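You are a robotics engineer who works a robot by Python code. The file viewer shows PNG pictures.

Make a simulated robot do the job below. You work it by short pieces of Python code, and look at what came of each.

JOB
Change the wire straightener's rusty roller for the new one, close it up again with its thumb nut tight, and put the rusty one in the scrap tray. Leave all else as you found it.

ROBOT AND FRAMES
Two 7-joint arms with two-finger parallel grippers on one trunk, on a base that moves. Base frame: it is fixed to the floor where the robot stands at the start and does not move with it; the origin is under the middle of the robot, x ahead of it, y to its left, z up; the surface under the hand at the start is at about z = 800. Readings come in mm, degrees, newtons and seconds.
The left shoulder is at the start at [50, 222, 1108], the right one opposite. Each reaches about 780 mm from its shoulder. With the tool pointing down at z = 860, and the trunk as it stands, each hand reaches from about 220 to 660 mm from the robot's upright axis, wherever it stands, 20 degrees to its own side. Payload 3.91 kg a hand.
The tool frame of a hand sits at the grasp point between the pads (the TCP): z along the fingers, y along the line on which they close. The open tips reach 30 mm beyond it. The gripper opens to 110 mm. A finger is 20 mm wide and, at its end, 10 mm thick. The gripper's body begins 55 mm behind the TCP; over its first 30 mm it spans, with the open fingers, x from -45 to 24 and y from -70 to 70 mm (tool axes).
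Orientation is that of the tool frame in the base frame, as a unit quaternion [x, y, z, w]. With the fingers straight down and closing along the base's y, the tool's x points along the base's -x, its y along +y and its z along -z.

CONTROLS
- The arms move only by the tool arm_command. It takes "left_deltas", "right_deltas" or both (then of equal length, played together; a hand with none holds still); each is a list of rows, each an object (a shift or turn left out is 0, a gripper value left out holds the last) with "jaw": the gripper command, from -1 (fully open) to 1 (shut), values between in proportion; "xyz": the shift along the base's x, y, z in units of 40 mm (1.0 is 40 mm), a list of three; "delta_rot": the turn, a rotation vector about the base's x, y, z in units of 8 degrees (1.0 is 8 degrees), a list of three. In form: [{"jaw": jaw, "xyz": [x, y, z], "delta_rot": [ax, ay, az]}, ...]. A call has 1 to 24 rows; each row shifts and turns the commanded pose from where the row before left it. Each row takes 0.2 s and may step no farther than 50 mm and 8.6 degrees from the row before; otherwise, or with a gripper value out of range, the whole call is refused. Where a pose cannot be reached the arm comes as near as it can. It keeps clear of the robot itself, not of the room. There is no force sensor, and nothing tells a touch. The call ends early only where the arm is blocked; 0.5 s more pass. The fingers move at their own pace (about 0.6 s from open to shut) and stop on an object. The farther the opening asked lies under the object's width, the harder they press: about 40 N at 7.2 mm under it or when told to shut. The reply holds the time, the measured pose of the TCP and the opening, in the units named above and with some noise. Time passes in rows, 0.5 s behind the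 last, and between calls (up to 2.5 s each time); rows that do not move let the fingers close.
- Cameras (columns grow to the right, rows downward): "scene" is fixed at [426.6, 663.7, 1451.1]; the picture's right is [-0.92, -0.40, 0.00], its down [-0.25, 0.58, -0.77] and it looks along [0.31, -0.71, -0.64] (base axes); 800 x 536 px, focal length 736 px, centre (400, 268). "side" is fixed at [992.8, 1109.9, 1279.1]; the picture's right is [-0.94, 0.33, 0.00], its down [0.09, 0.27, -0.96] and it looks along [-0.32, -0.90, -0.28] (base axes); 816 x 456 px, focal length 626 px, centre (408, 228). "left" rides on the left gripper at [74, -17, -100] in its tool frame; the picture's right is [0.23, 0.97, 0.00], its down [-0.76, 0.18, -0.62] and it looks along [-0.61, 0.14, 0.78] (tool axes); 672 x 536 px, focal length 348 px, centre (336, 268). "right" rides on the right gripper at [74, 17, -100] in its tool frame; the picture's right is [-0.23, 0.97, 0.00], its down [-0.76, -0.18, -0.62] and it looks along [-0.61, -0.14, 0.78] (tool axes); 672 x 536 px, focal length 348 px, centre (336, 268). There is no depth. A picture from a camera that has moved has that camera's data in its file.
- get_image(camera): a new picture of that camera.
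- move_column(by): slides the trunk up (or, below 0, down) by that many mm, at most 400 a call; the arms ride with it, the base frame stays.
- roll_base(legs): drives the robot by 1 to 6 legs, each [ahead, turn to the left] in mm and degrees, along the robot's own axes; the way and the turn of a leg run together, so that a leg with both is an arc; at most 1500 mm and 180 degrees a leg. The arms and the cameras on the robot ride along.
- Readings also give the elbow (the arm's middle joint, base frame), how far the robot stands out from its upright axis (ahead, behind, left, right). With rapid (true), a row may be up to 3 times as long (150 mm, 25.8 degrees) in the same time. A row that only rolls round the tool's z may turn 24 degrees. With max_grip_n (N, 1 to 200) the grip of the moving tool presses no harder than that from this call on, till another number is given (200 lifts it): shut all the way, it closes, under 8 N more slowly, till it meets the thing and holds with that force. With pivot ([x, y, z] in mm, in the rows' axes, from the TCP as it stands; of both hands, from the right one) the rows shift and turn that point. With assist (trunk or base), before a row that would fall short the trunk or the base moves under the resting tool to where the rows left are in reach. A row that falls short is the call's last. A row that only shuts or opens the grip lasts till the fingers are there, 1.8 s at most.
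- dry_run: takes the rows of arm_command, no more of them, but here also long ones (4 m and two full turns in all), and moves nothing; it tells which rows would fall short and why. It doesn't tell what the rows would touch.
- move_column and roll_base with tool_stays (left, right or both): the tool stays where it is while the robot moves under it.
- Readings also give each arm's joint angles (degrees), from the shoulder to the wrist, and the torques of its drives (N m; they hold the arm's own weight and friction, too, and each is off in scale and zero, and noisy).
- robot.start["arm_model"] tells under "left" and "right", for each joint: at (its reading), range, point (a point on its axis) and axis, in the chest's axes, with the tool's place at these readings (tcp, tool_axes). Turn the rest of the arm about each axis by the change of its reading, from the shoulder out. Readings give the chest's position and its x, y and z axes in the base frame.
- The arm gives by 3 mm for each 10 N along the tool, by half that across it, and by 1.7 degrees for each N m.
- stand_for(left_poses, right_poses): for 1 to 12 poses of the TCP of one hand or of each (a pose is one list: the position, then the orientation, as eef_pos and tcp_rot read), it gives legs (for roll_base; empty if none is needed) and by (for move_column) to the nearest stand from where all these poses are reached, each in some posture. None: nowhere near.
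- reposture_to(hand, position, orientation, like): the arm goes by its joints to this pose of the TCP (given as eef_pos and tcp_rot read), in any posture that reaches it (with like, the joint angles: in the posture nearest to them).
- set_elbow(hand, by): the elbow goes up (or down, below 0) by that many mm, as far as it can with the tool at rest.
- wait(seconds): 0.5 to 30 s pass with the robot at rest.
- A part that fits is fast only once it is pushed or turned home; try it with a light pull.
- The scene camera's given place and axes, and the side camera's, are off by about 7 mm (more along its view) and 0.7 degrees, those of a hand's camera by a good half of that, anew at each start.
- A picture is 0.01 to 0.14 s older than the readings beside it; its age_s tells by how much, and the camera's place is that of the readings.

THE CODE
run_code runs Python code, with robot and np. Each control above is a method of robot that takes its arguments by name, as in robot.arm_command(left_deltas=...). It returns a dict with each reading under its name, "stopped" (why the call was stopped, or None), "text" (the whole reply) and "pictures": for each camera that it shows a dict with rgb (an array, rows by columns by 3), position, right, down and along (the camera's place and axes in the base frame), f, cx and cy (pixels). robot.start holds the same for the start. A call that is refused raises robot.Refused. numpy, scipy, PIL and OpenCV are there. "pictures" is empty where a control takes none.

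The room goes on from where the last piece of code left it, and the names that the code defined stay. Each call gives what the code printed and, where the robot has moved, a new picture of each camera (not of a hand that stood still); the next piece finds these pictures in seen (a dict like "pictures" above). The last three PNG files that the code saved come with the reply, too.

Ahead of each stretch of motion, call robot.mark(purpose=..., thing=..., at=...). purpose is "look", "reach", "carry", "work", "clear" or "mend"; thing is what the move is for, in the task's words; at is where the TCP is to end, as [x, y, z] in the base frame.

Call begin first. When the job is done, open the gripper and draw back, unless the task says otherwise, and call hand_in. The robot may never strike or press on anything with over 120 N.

Request:
begin()

```text
The code runs in /workdir/runs/start0.
time: 0.0
left_eef_pos: [336.0, 223.9, 994.0]
left_tcp_rot: [0.001, 1.0, 0.0, 0.0]
left_finger_gap: 110.0
left_joint angles: [71.7, 56.3, -51.8, 127.4, -84.1, 114.2, -111.0]
left_joint torques: [10.11, 2.36, 3.14, -0.57, 0.05, -0.08, -0.02]
left_elbow: [223.0, 461.1, 1064.6]
right_eef_pos: [394.0, -87.8, 1012.9]
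right_tcp_rot: [0.0, 1.0, -0.001, 0.0]
right_finger_gap: 109.7
right_joint angles: [94.8, 30.8, -77.3, 107.0, -81.4, 103.2, -102.4]
right_joint torques: [12.02, -0.76, 5.79, -1.21, -0.03, -0.05, 0.07]
right_elbow: [315.6, -358.8, 1136.1]
trunk travel left (down, up): [-350.0, 132.0]
robot x, y, heading: [-3.7, 1.5, -0.1]
stands out: [439.0, 293.0, 530.0, 420.0]
chest position: [1.6, -0.1, 1108.8]
chest axes: [[1.0, 0.0, 0.0], [0.0, 1.0, 0.0], [0.0, 0.0, 1.0]]
at 0 s; pictures: scene, right, left, side
```

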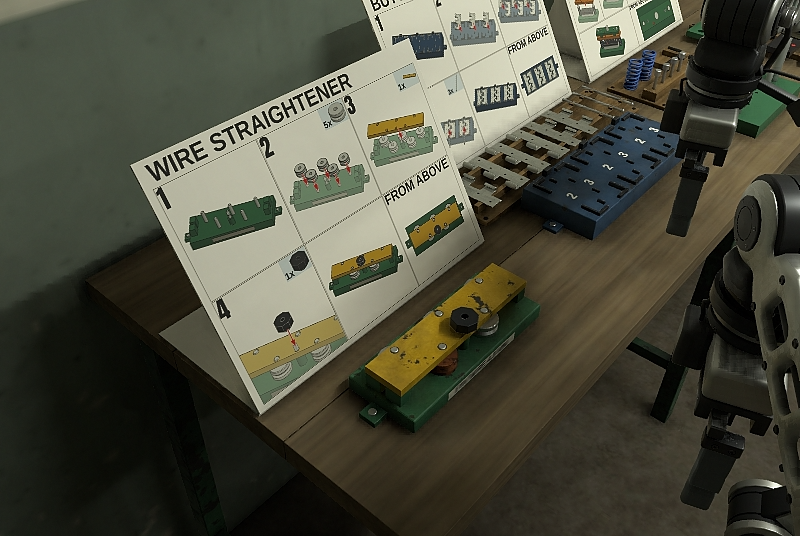

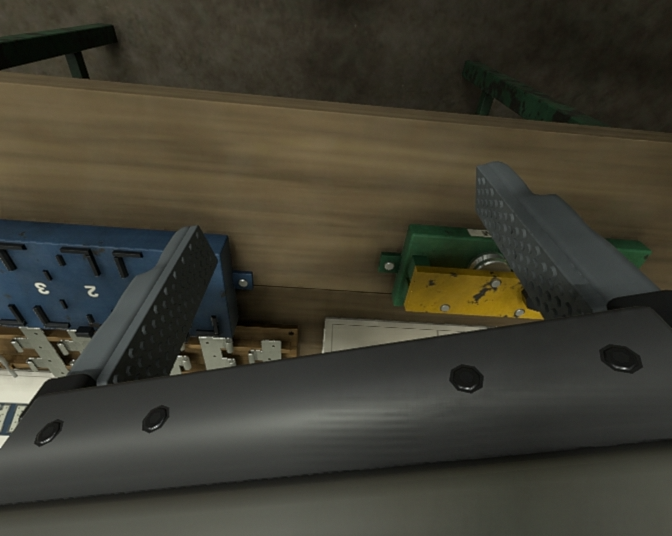

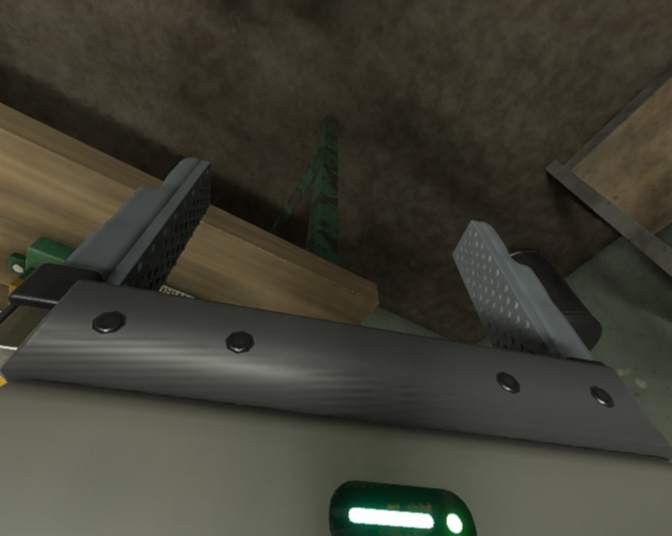

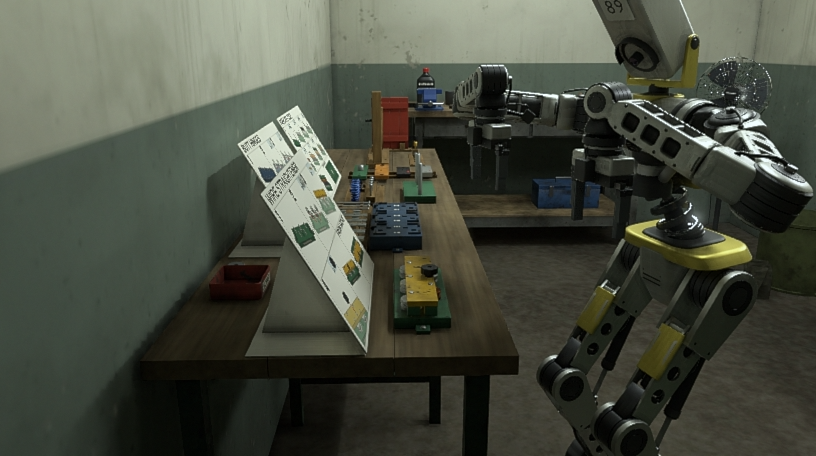

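```python
from PIL import Image
import cv2, json
print(robot.start.keys())
for k,v in robot.start['pictures'].items():
    print(k, {a:(b if a!='rgb' else b.shape) for a,b in v.items()})
print(json.dumps(robot.start['arm_model'],default=str))
def crop(p,box,s,name):
    im=Image.fromarray(p['rgb'] if isinstance(p,dict) else p).crop(box)
    im=im.resize((int(im.width*s),int(im.height*s)),Image.LANCZOS); im.save(name); return im
P=robot.start['pictures']
crop(P['scene'],(320,230,570,450),4,'a.png')
crop(P['scene'],(120,20,500,420),3,'b.png')
crop(P['side'],(180,80,520,380),3.5,'c.png')
```

```text
dict_keys(['stopped', 'text', 'time', 'left_eef_pos', 'left_tcp_rot', 'left_finger_gap', 'left_joint angles', 'left_joint torques', 'left_elbow', 'right_eef_pos', 'right_tcp_rot', 'right_finger_gap', 'right_joint angles', 'right_joint torques', 'right_elbow', 'trunk travel left (down, up)', 'robot x, y, heading', 'stands out', 'chest position', 'chest axes', 'pictures', 'arm_model'])
scene {'position': array([ 426.6,  663.7, 1451.1]), 'right': array([-0.918 , -0.3965,  0.    ]), 'down': array([-0.2527,  0.585 , -0.7707]), 'along': array([ 0.3056, -0.7075, -0.6372]), 'f': 736.3, 'cx': 400.0, 'cy': 268.0, 'age_s': 0.032, 'rgb': (536, 800, 3)}
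right {'position': array([ 320.2,  -71.7, 1114.1]), 'right': array([ 2.260e-01,  9.741e-01, -7.000e-04]), 'down': array([ 0.7615, -0.1763,  0.6237]), 'along': array([ 0.6075, -0.1415, -0.7816]), 'f': 348.1, 'cx': 336.0, 'cy': 268.0, 'age_s': 0.021, 'rgb': (536, 672, 3)}
left {'position': array([ 262.1,  205.8, 1094.4]), 'right': array([-0.2265,  0.974 ,  0.001 ]), 'down': array([0.7615, 0.1764, 0.6236]), 'along': array([ 0.6073,  0.142 , -0.7817]), 'f': 348.1, 'cx': 336.0, 'cy': 268.0, 'age_s': 0.047, 'rgb': (536, 672, 3)}
side {'position': array([ 992.8, 1109.9, 1279.1]), 'right': array([-0.9428,  0.3332,  0.    ]), 'down': array([ 0.0949,  0.2686, -0.9586]), 'along': array([-0.3194, -0.9038, -0.2848]), 'f': 626.4, 'cx': 408.0, 'cy': 228.0, 'age_s': 0.034, 'rgb': (456, 816, 3)}
{"left": {"at": [71.74, 56.29, -51.76, 127.35, -84.07, 114.22, -111.03], "range": [[-66.0, 170.0], [-23.0, 147.0], [-147.0, 147.0], [2.0, 144.0], [-164.0, 164.0], [-115.0, 115.0], [-172.0, 172.0]], "point": [[50.0, 157.8, 0.0], [50.0, 222.2, 0.0], [97.1, 296.5, -15.5], [223.1, 461.1, -44.1], [271.6, 390.6, -4.4], [335.7, 223.9, 75.9], [335.7, 223.9, 20.9]], "axis": [[0.0, -1.0, 0.0], [0.3134, 0.0, 0.9496], [-0.5271, -0.8318, 0.1739], [0.2428, -0.3436, -0.9072], [-0.3275, 0.8512, -0.4101], [0.9333, 0.3591, -0.0001], [0.0001, -0.0001, 1.0]], "slides": [false, false, false, false, false, false, false], "tcp": [335.7, 223.9, -114.1], "tool_axes": [[-1.0, -0.0002, 0.0001], [-0.0002, 1.0, 0.0001], [-0.0001, 0.0001, -1.0]]}, "right": {"at": [94.82, 30.8, -77.3, 106.96, -81.4, 103.22, -102.37], "range": [[-66.0, 170.0], [-23.0, 147.0], [-147.0, 147.0], [2.0, 144.0], [-164.0, 164.0], [-115.0, 115.0], [-172.0, 172.0]], "point": [[50.0, -157.8, 0.0], [50.0, -222.2, 0.0], [126.4, -268.0, 6.4], [314.3, -357.9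, 26.7], [352.7, -275.2, 50.7], [393.6, -88.9, 95.5], [393.6, -88.9, 40.5]], "axis": [[0.0, -1.0, 0.0], [0.0841, 0.0, -0.9965], [0.8559, -0.5121, 0.0722], [-0.1942, -0.1888, 0.9626], [0.2088, 0.9509, 0.2286], [-0.9767, 0.2144, 0.0003], [-0.0003, 0.0001, -1.0]], "slides": [false, false, false, false, false, false, false], "tcp": [393.5, -88.9, -94.5], "tool_axes": [[-1.0, 0.0002, 0.0003], [0.0002, 1.0, 0.0001], [-0.0003, 0.0001, -1.0]]}}
at 0 s; pictures: a.png, b.png, c.png
```

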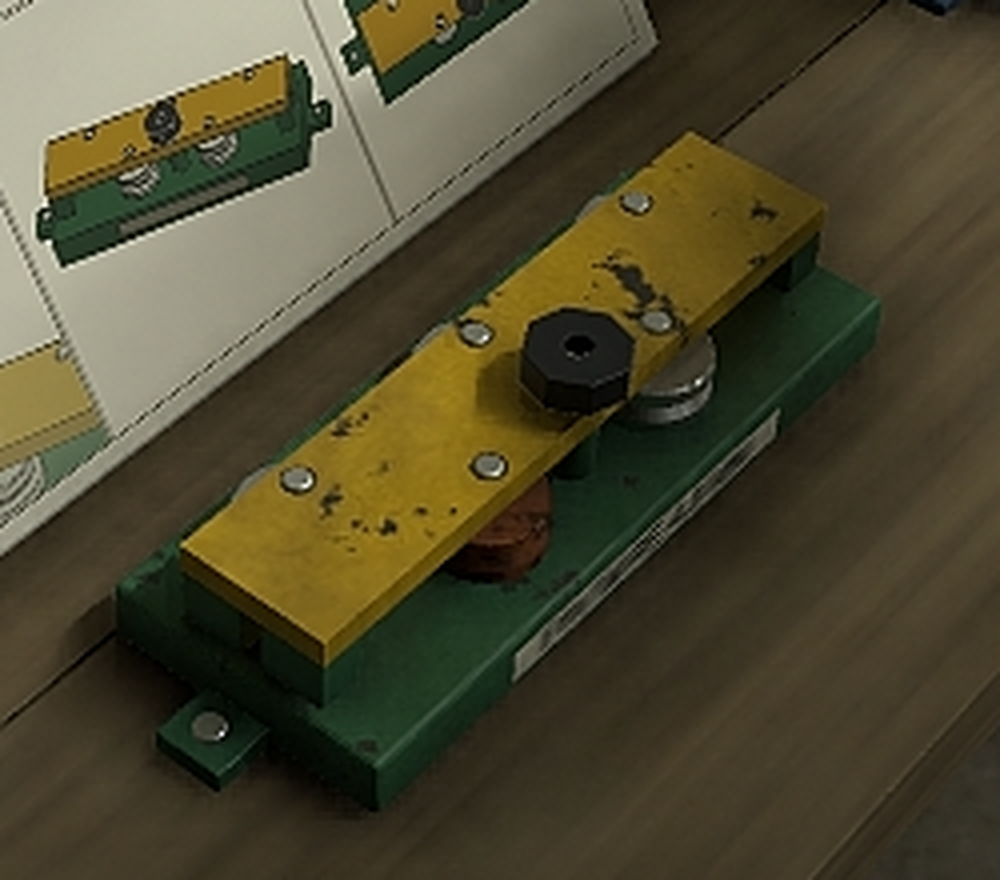

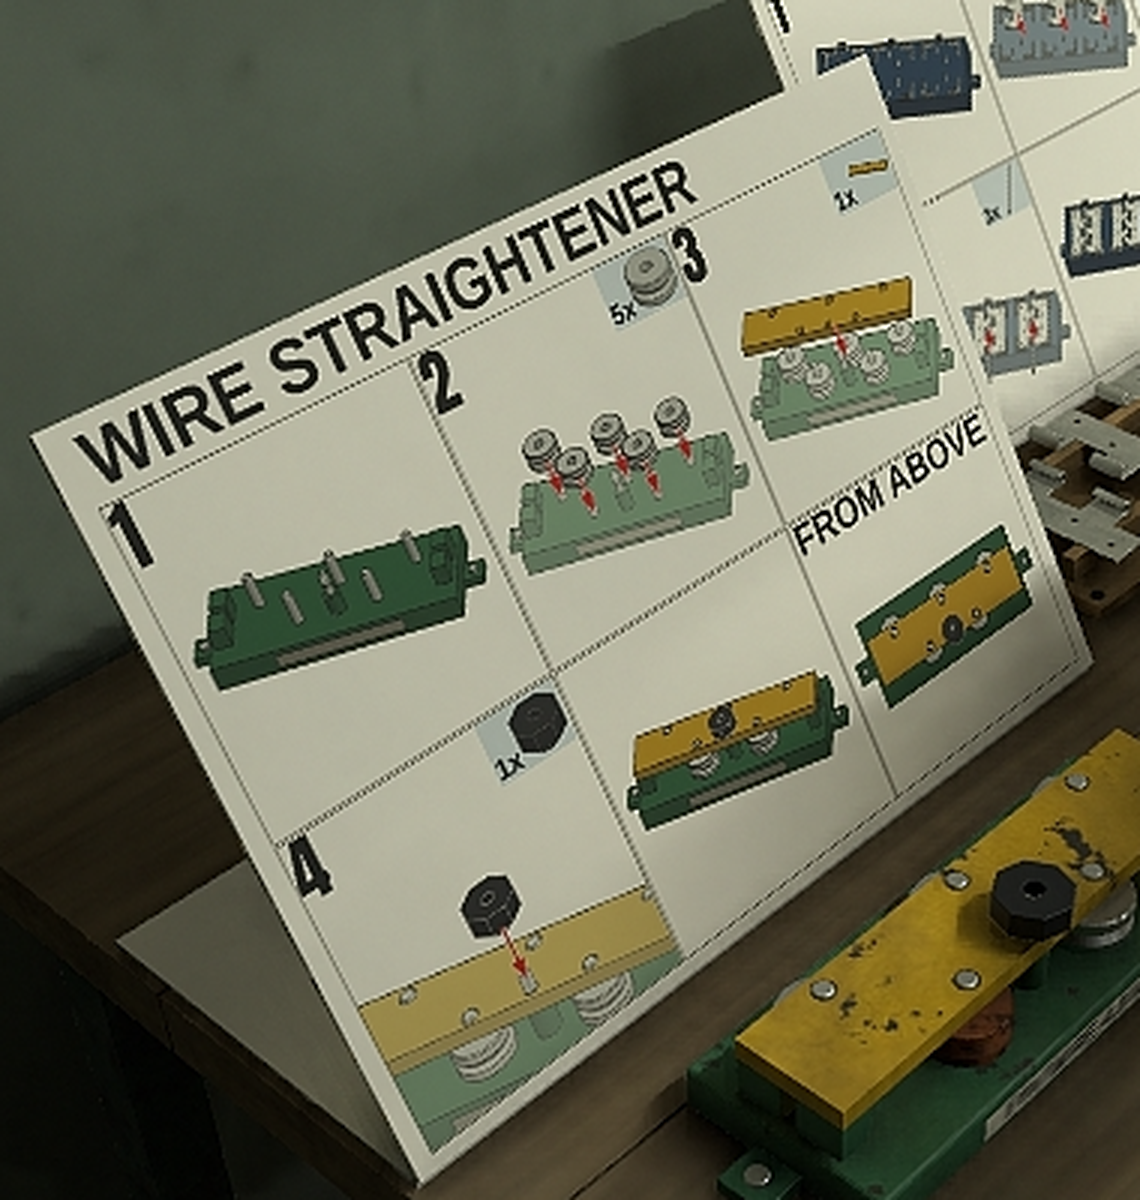

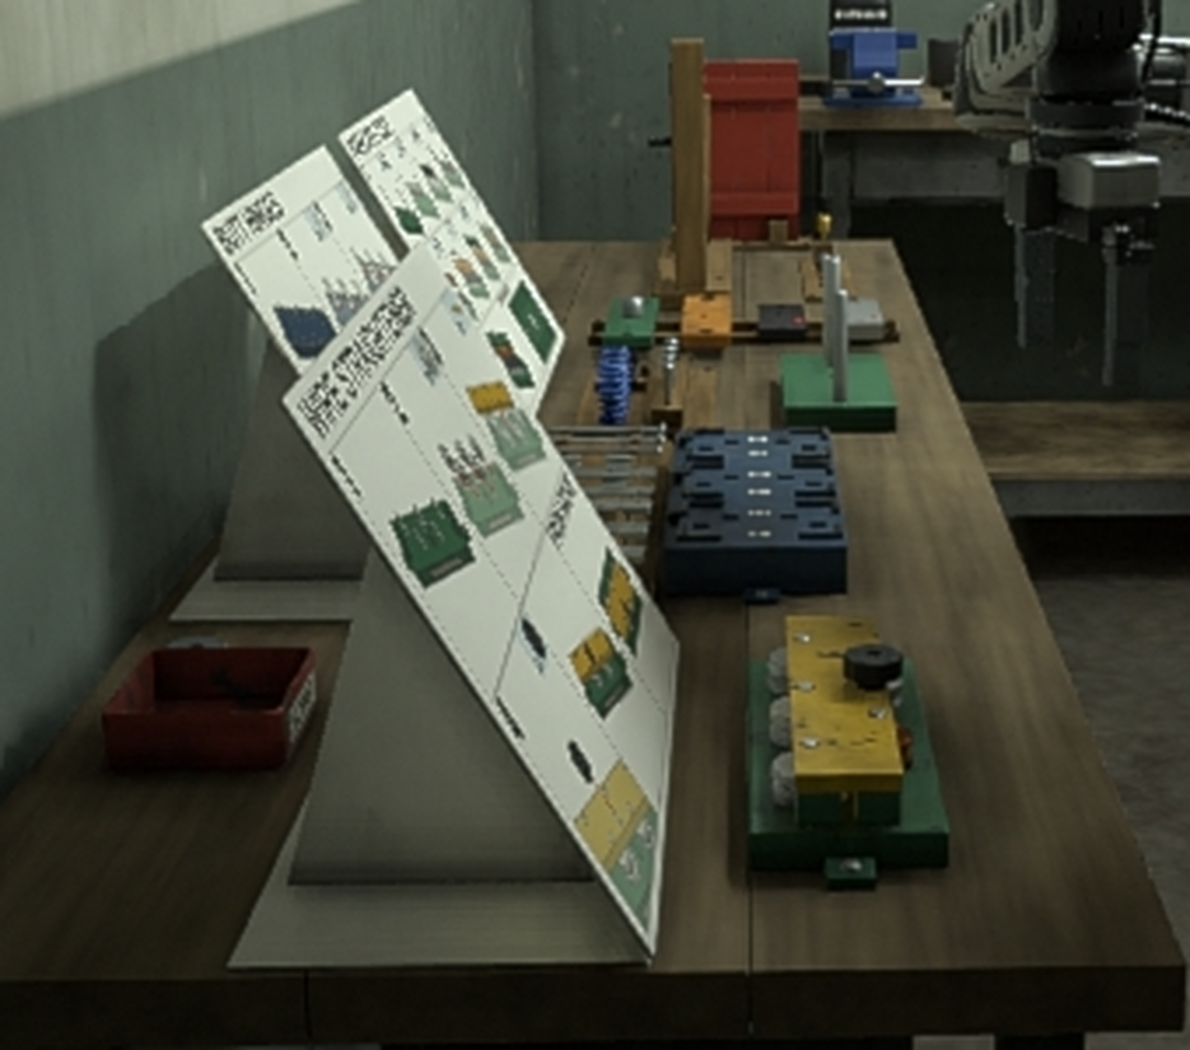

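```python
def getp(cam):
    r=robot.get_image(camera=cam)
    return r['pictures'][cam]
def avg(cam,n=6):
    ps=[getp(cam) for _ in range(n)]
    p=dict(ps[-1]); p['rgb']=np.mean([q['rgb'].astype(float) for q in ps],0).round().astype(np.uint8)
    for k in ('position','right','down','along'):
        p[k]=np.mean([q[k] for q in ps],0)
    return p
def ray(p,u,v):
    d=p['along']+p['right']*(u-p['cx'])/p['f']+p['down']*(v-p['cy'])/p['f']
    return np.array(p['position'],float), d/np.linalg.norm(d)
def onz(p,u,v,z):
    o,d=ray(p,u,v); return o+d*(z-o[2])/d[2]
def proj(p,X):
    d=np.array(X,float)-p['position']; z=d@p['along']
    return np.array([p['cx']+p['f']*(d@p['right'])/z,p['cy']+p['f']*(d@p['down'])/z]).T
def tri(obs):
    A=np.zeros((3,3));b=np.zeros(3)
    for p,u,v in obs:
        o,d=ray(p,u,v);M=np.eye(3)-np.outer(d,d);A+=M;b+=M@o
    X=np.linalg.solve(A,b)
    return X,[ (proj(p,X)-[u,v]).round(1) for p,u,v in obs]
def gam(a,g=0.7): return (255*(a/255.)**g).astype(np.uint8)
np.set_printoptions(precision=1,suppress=True)
S0=avg('scene');D0=avg('side');R0=avg('right',3);L0=avg('left',3)
crop(gam(D0['rgb']),(195,235,305,315),10,'a.png')
crop(gam(D0['rgb']),(375,240,475,345),10,'b.png')
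crop(gam(R0['rgb']),(360,200,672,350),4,'c.png')
```

```text
at 0 s; pictures: a.png, b.png, c.png
```

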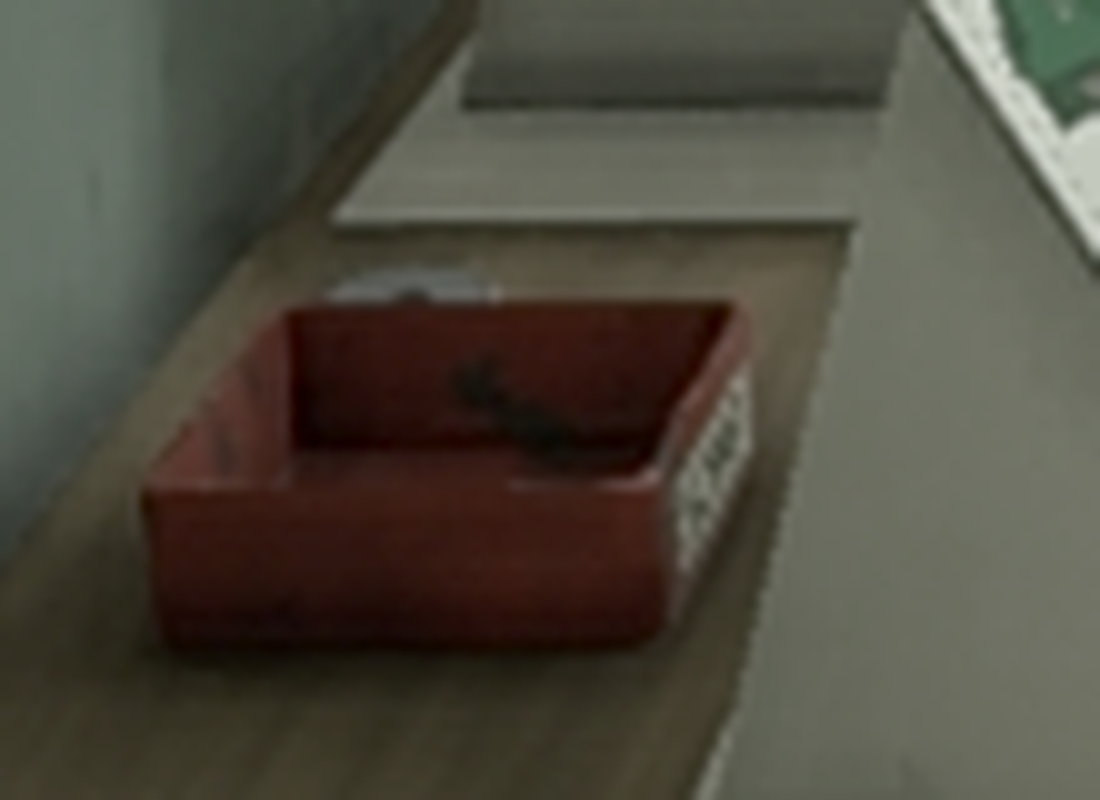

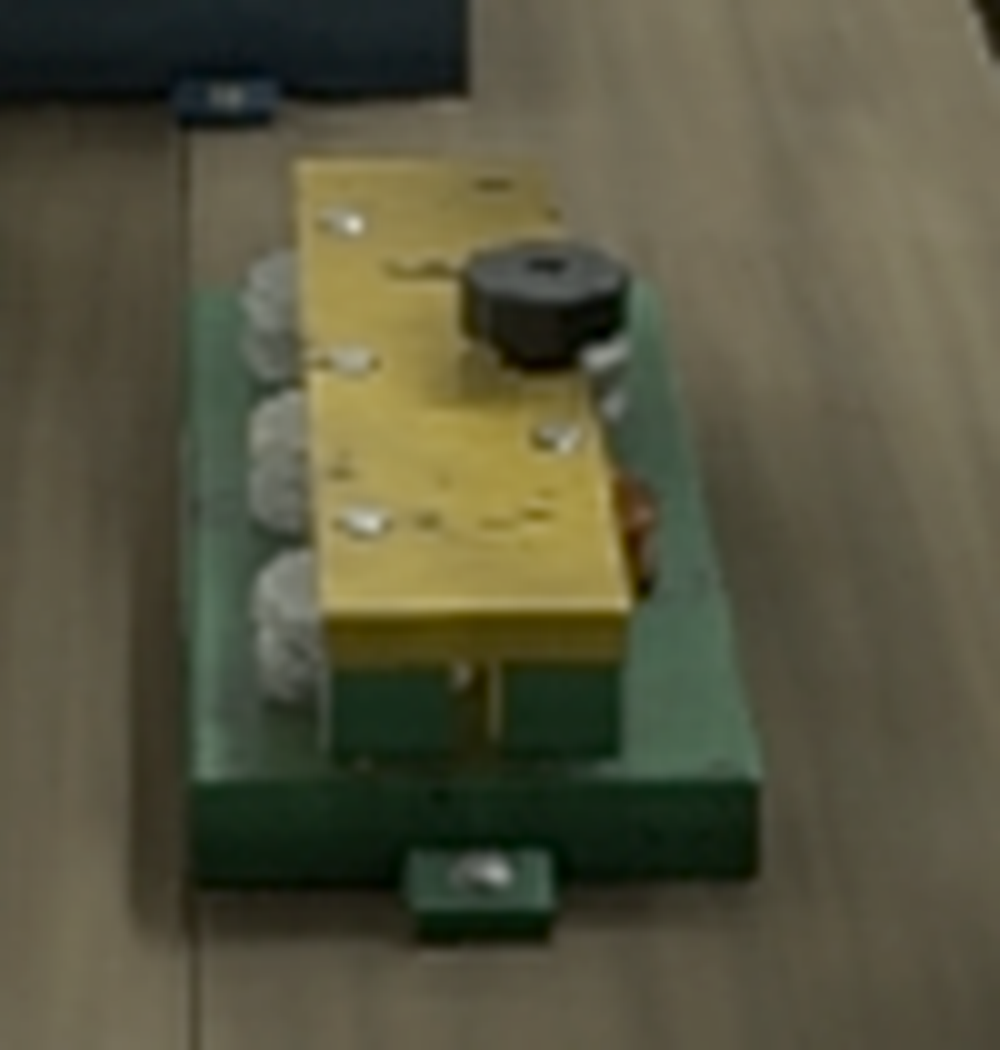

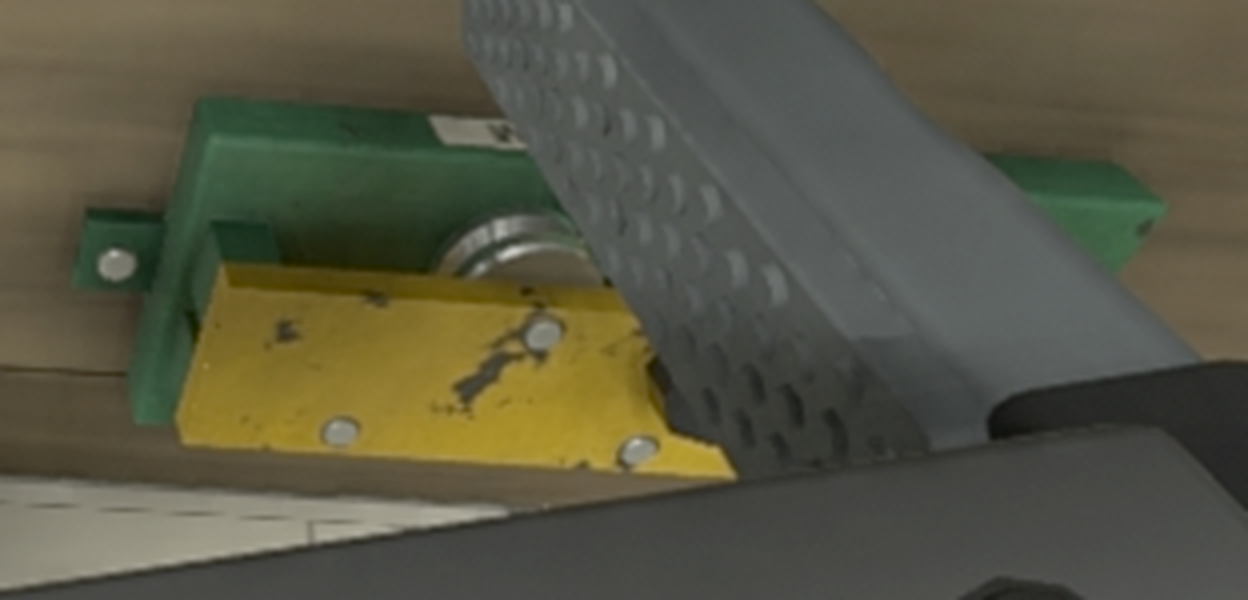

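```python
s=lambda x,y:(S0,320+x/4-.5,230+y/4-.5)
d=lambda x,y:(D0,375+x/10-.5,240+y/10-.5)
r=lambda x,y:(R0,360+x/4-.5,200+y/4-.5)
pts={'pinBL':[s(297,479),d(365,521)],'pinBM':[s(474,333),d(350,359),r(638,451)],'pinBR':[s(636,202),d(345,222),r(340,432)],
'pinFL':[s(489,466),d(560,436)],'pinFR':[s(656,321),r(543,333)],'nut':[s(578,346),d(546,266)],
'cBL':[s(181,546),d(322,610)],'cFL':[s(326,645),d(630,606)],'cBR':[s(692,132),d(296,160),r(180,442)],'cFR':[s(826,207),d(547,160),r(226,286)],
'boltL':[s(210,726),d(484,872)],'baseFLtop':[s(378,768),d(760,776),r(1166,206)],'baseFLbot':[s(378,811),d(757,878),r(1118,164)],'baseBLtop':[s(116,590),d(192,778)]}
W={}
for k,o in pts.items():
    X,e=tri(o);W[k]=X;print(k,X,e)
print('sign')
for k,o in {'TL':[(S0,130,164),(D0,261,194)],'TR':[(S0,409,39),(D0,301,149)],'BL':[(S0,260,414),(D0,366,354)],'BR':[(S0,484,241),(D0,374,263)],'footBL':[(S0,159,333),(D0,245.5,355.5)]}.items():
    X,e=tri(o);W['s'+k]=X;print(k,X,e)
t=lambda x,y:(195+x/10-.5,235+y/10-.5)
for n,(x,y),z in [('tray bot L',(160,648),800),('tray bot R',(665,640),800),('tt NL',(143,488),835),('tt NR',(668,482),835),('tt FL',(287,308),835),('tt FR',(748,302),835),('roller',(412,297),818),('foot2',(333,220),802)]:
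    print(n,onz(D0,*t(x,y),z))
for n,(u,v) in {'table FL':(518,356),'table BL':(141,360),'table FR':(435,149),'sign2 TL':(238,143)}.items(): print(n,onz(D0,u,v,800))
print(tri([(S0,364,0),(D0,238,143)]))
```

```text
pinBL [653.1 151.8 865.8] [array([1.8, 5.1]), array([-2.4, -2.5])]
pinBM [628.3  61.7 855. ] [array([7.5, 3. ]), array([-4.5,  0.4]), array([4.5, 2.2])]
pinBR [603.  -15.2 854.3] [array([7.9, 2.7]), array([-4.7,  0.1]), array([4.5, 1.6])]
pinFL [606.6 126.5 866. ] [array([1.8, 5.1]), array([-2.3, -2.3])]
pinFR [587.8  31.9 848.5] [array([2.2, 3.5]), array([-1. ,  4.7])]
nut [594.9  90.  884.4] [array([1.6, 4.7]), array([-2.1, -2.2])]
cBL [672.4 185.4 864.9] [array([1.6, 4.8]), array([-2.2, -2.3])]
cFL [623.1 201.7 865. ] [array([1.7, 4.9]), array([-2.3, -2.2])]
cBR [598.3 -57.  853.2] [array([7.5, 2.2]), array([-4.2,  0.1]), array([4.2, 1.6])]
cFR [548.7 -40.2 852. ] [array([8.1, 2. ]), array([-4.2,  0.5]), array([4.6, 2.2])]
boltL [653.2 209.7 825.1] [array([1.9, 5.8]), array([-2.8, -2.7])]
baseFLtop [601.7 200.5 824.9] [array([7.6, 4.5]), array([-4.3,  0.6]), array([4.4, 3.4])]
baseFLbot [601.6 200.4 806. ] [array([7.4, 4.8]), array([-4.1,  0.3]), array([3.7, 3.4])]
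baseBLtop [694.5 183.  836. ] [array([1.4, 4.2]), array([-2. , -2.1])]
sign
TL [ 902.1  210.6 1074. ] [array([2.2, 5.3]), array([-2. , -3.3])]
TR [ 775.1 -176.3 1072.3] [array([1.3, 4.3]), array([-1.4, -2.5])]
BL [765.4 256.  817.5] [array([1.8, 5.9]), array([-3. , -3.1])]
BR [ 638.4 -126.2  823.3] [array([1.4, 4.1]), array([-1.8, -2.2])]
footBL [942.6 198.3 818.1] [array([1.9, 5.4]), array([-2.9, -3.5])]
tray bot L [979.  -79.9 800. ]
tray bot R [886.1 -51.3 800. ]
tt NL [979.3 -75.5 835. ]
tt NR [884.  -45.1 835. ]
tt FL [ 946.5 -171.   835. ]
tt FR [ 855.9 -142.9  835. ]
roller [ 918.8 -218.3  818. ]
foot2 [ 929.1 -324.6  802. ]
table FL [528.8 322.1 800. ]
table BL [1093.6  136.3  800. ]
table FR [  -94.6 -1589.    800. ]
sign2 TL [  756.2 -2081.6   800. ]
(array([ 890.8, -283.7, 1072.9]), [array([0.7, 2.3]), array([-0.7, -1.4])])
at 0 s; pictures: none, as the robot has not moved
```

```python
crop(gam(L0['rgb'],.5),(0,0,672,400),2.2,'a.png')
crop(gam(D0['rgb'],.55),(400,0,816,456),2.8,'b.png')
crop(gam(S0['rgb'],.5),(0,0,800,536),1.9,'c.png')
```

```text
at 0 s; pictures: a.png, b.png, c.png
```

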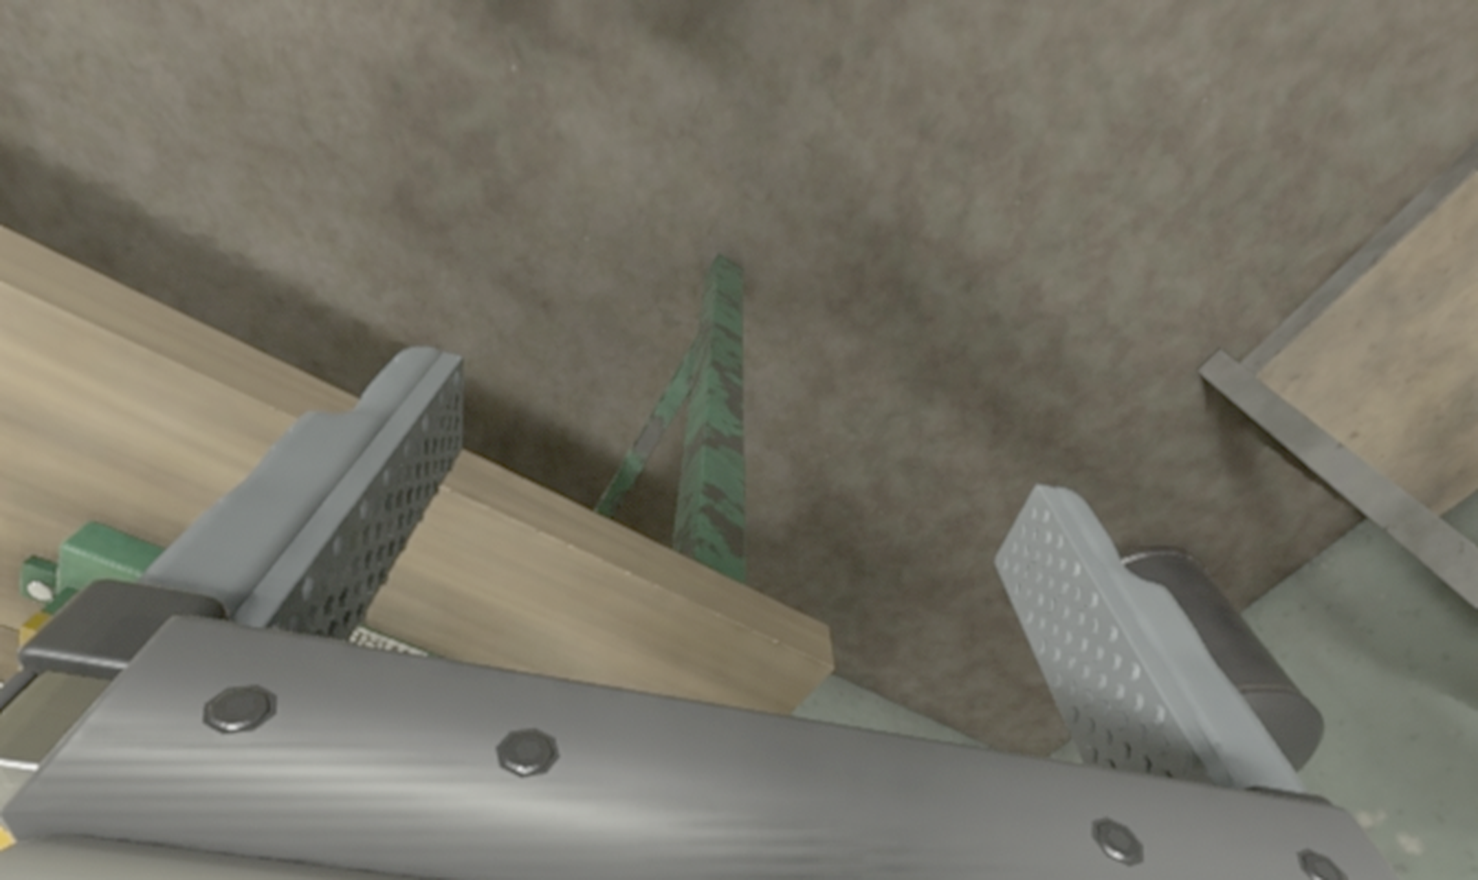

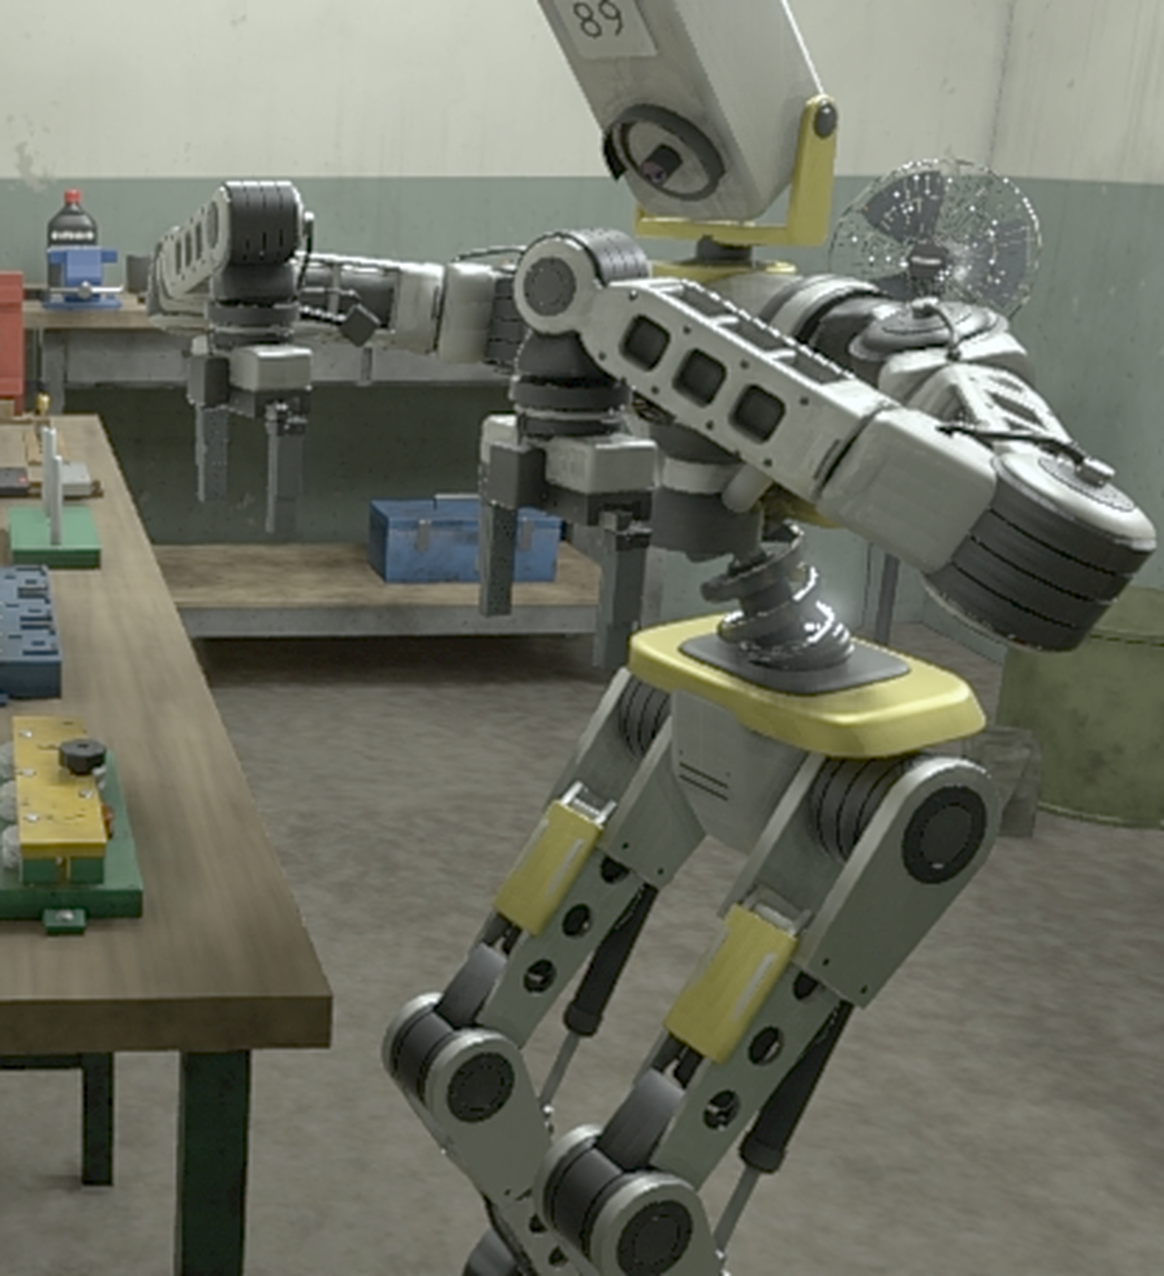

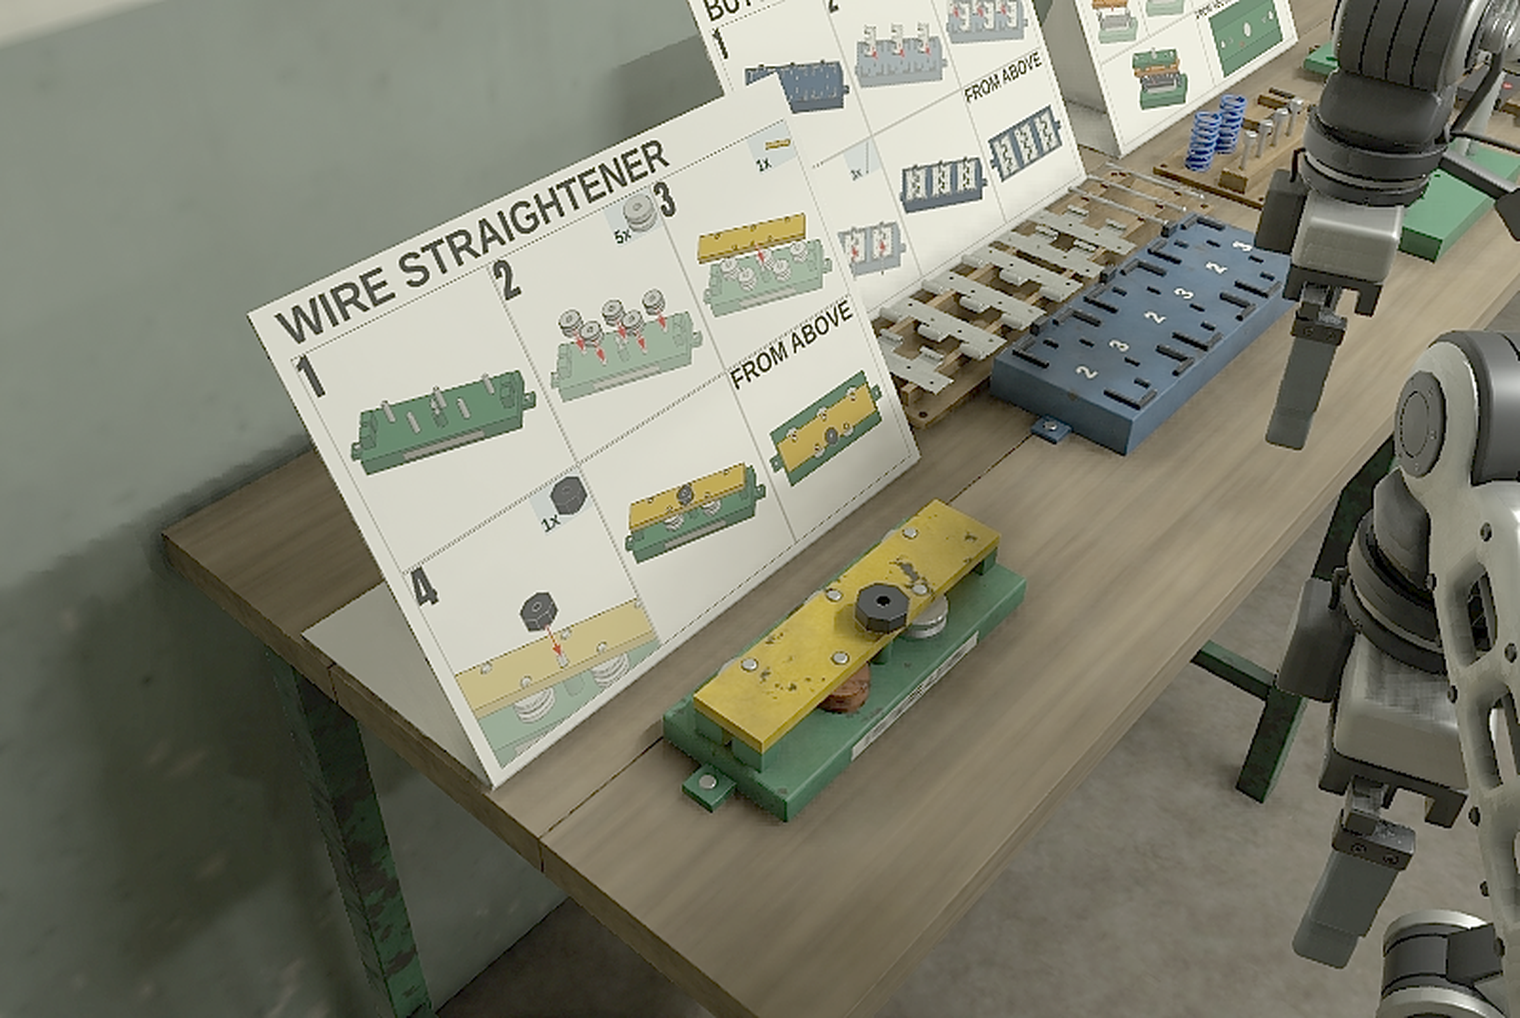

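```python
from scipy.spatial.transform import Rotation as Rot
def overlay(p,box,sc,pts,name,g=.6):
    im=np.array(Image.fromarray(gam(p['rgb'],g)).crop(box).resize((int((box[2]-box[0])*sc),int((box[3]-box[1])*sc)),Image.BICUBIC))
    for X in pts:
        u,v=proj(p,X); cv2.circle(im,(int((u+.5-box[0])*sc),int((v+.5-box[1])*sc)),3,(255,0,255),-1)
    if name: Image.fromarray(im).save(name)
    return im
st=robot.start
def tips(pos,q,gap):
    R=Rot.from_quat(q).as_matrix()
    return [np.array(pos)+R@np.array([x,sg*(gap/2+t),30]) for sg in(-1,1) for x in(-10,10) for t in(0,10)]
T=tips(st['left_eef_pos'],st['left_tcp_rot'],110)+tips(st['right_eef_pos'],st['right_tcp_rot'],110)
a=overlay(S0,(650,170,720,250),9,T,None);b=overlay(S0,(665,440,735,520),9,T,None)
Image.fromarray(np.hstack([a,b])).save('a.png')
overlay(D0,(460,150,640,250),8,T,'b.png')
a=overlay(R0,(150,140,550,300),3.5,T,None);b=overlay(L0,(150,140,550,300),3.5,T,None)
Image.fromarray(np.vstack([a,b])).save('c.png')
```

```text
at 0 s; pictures: a.png, b.png, c.png
```

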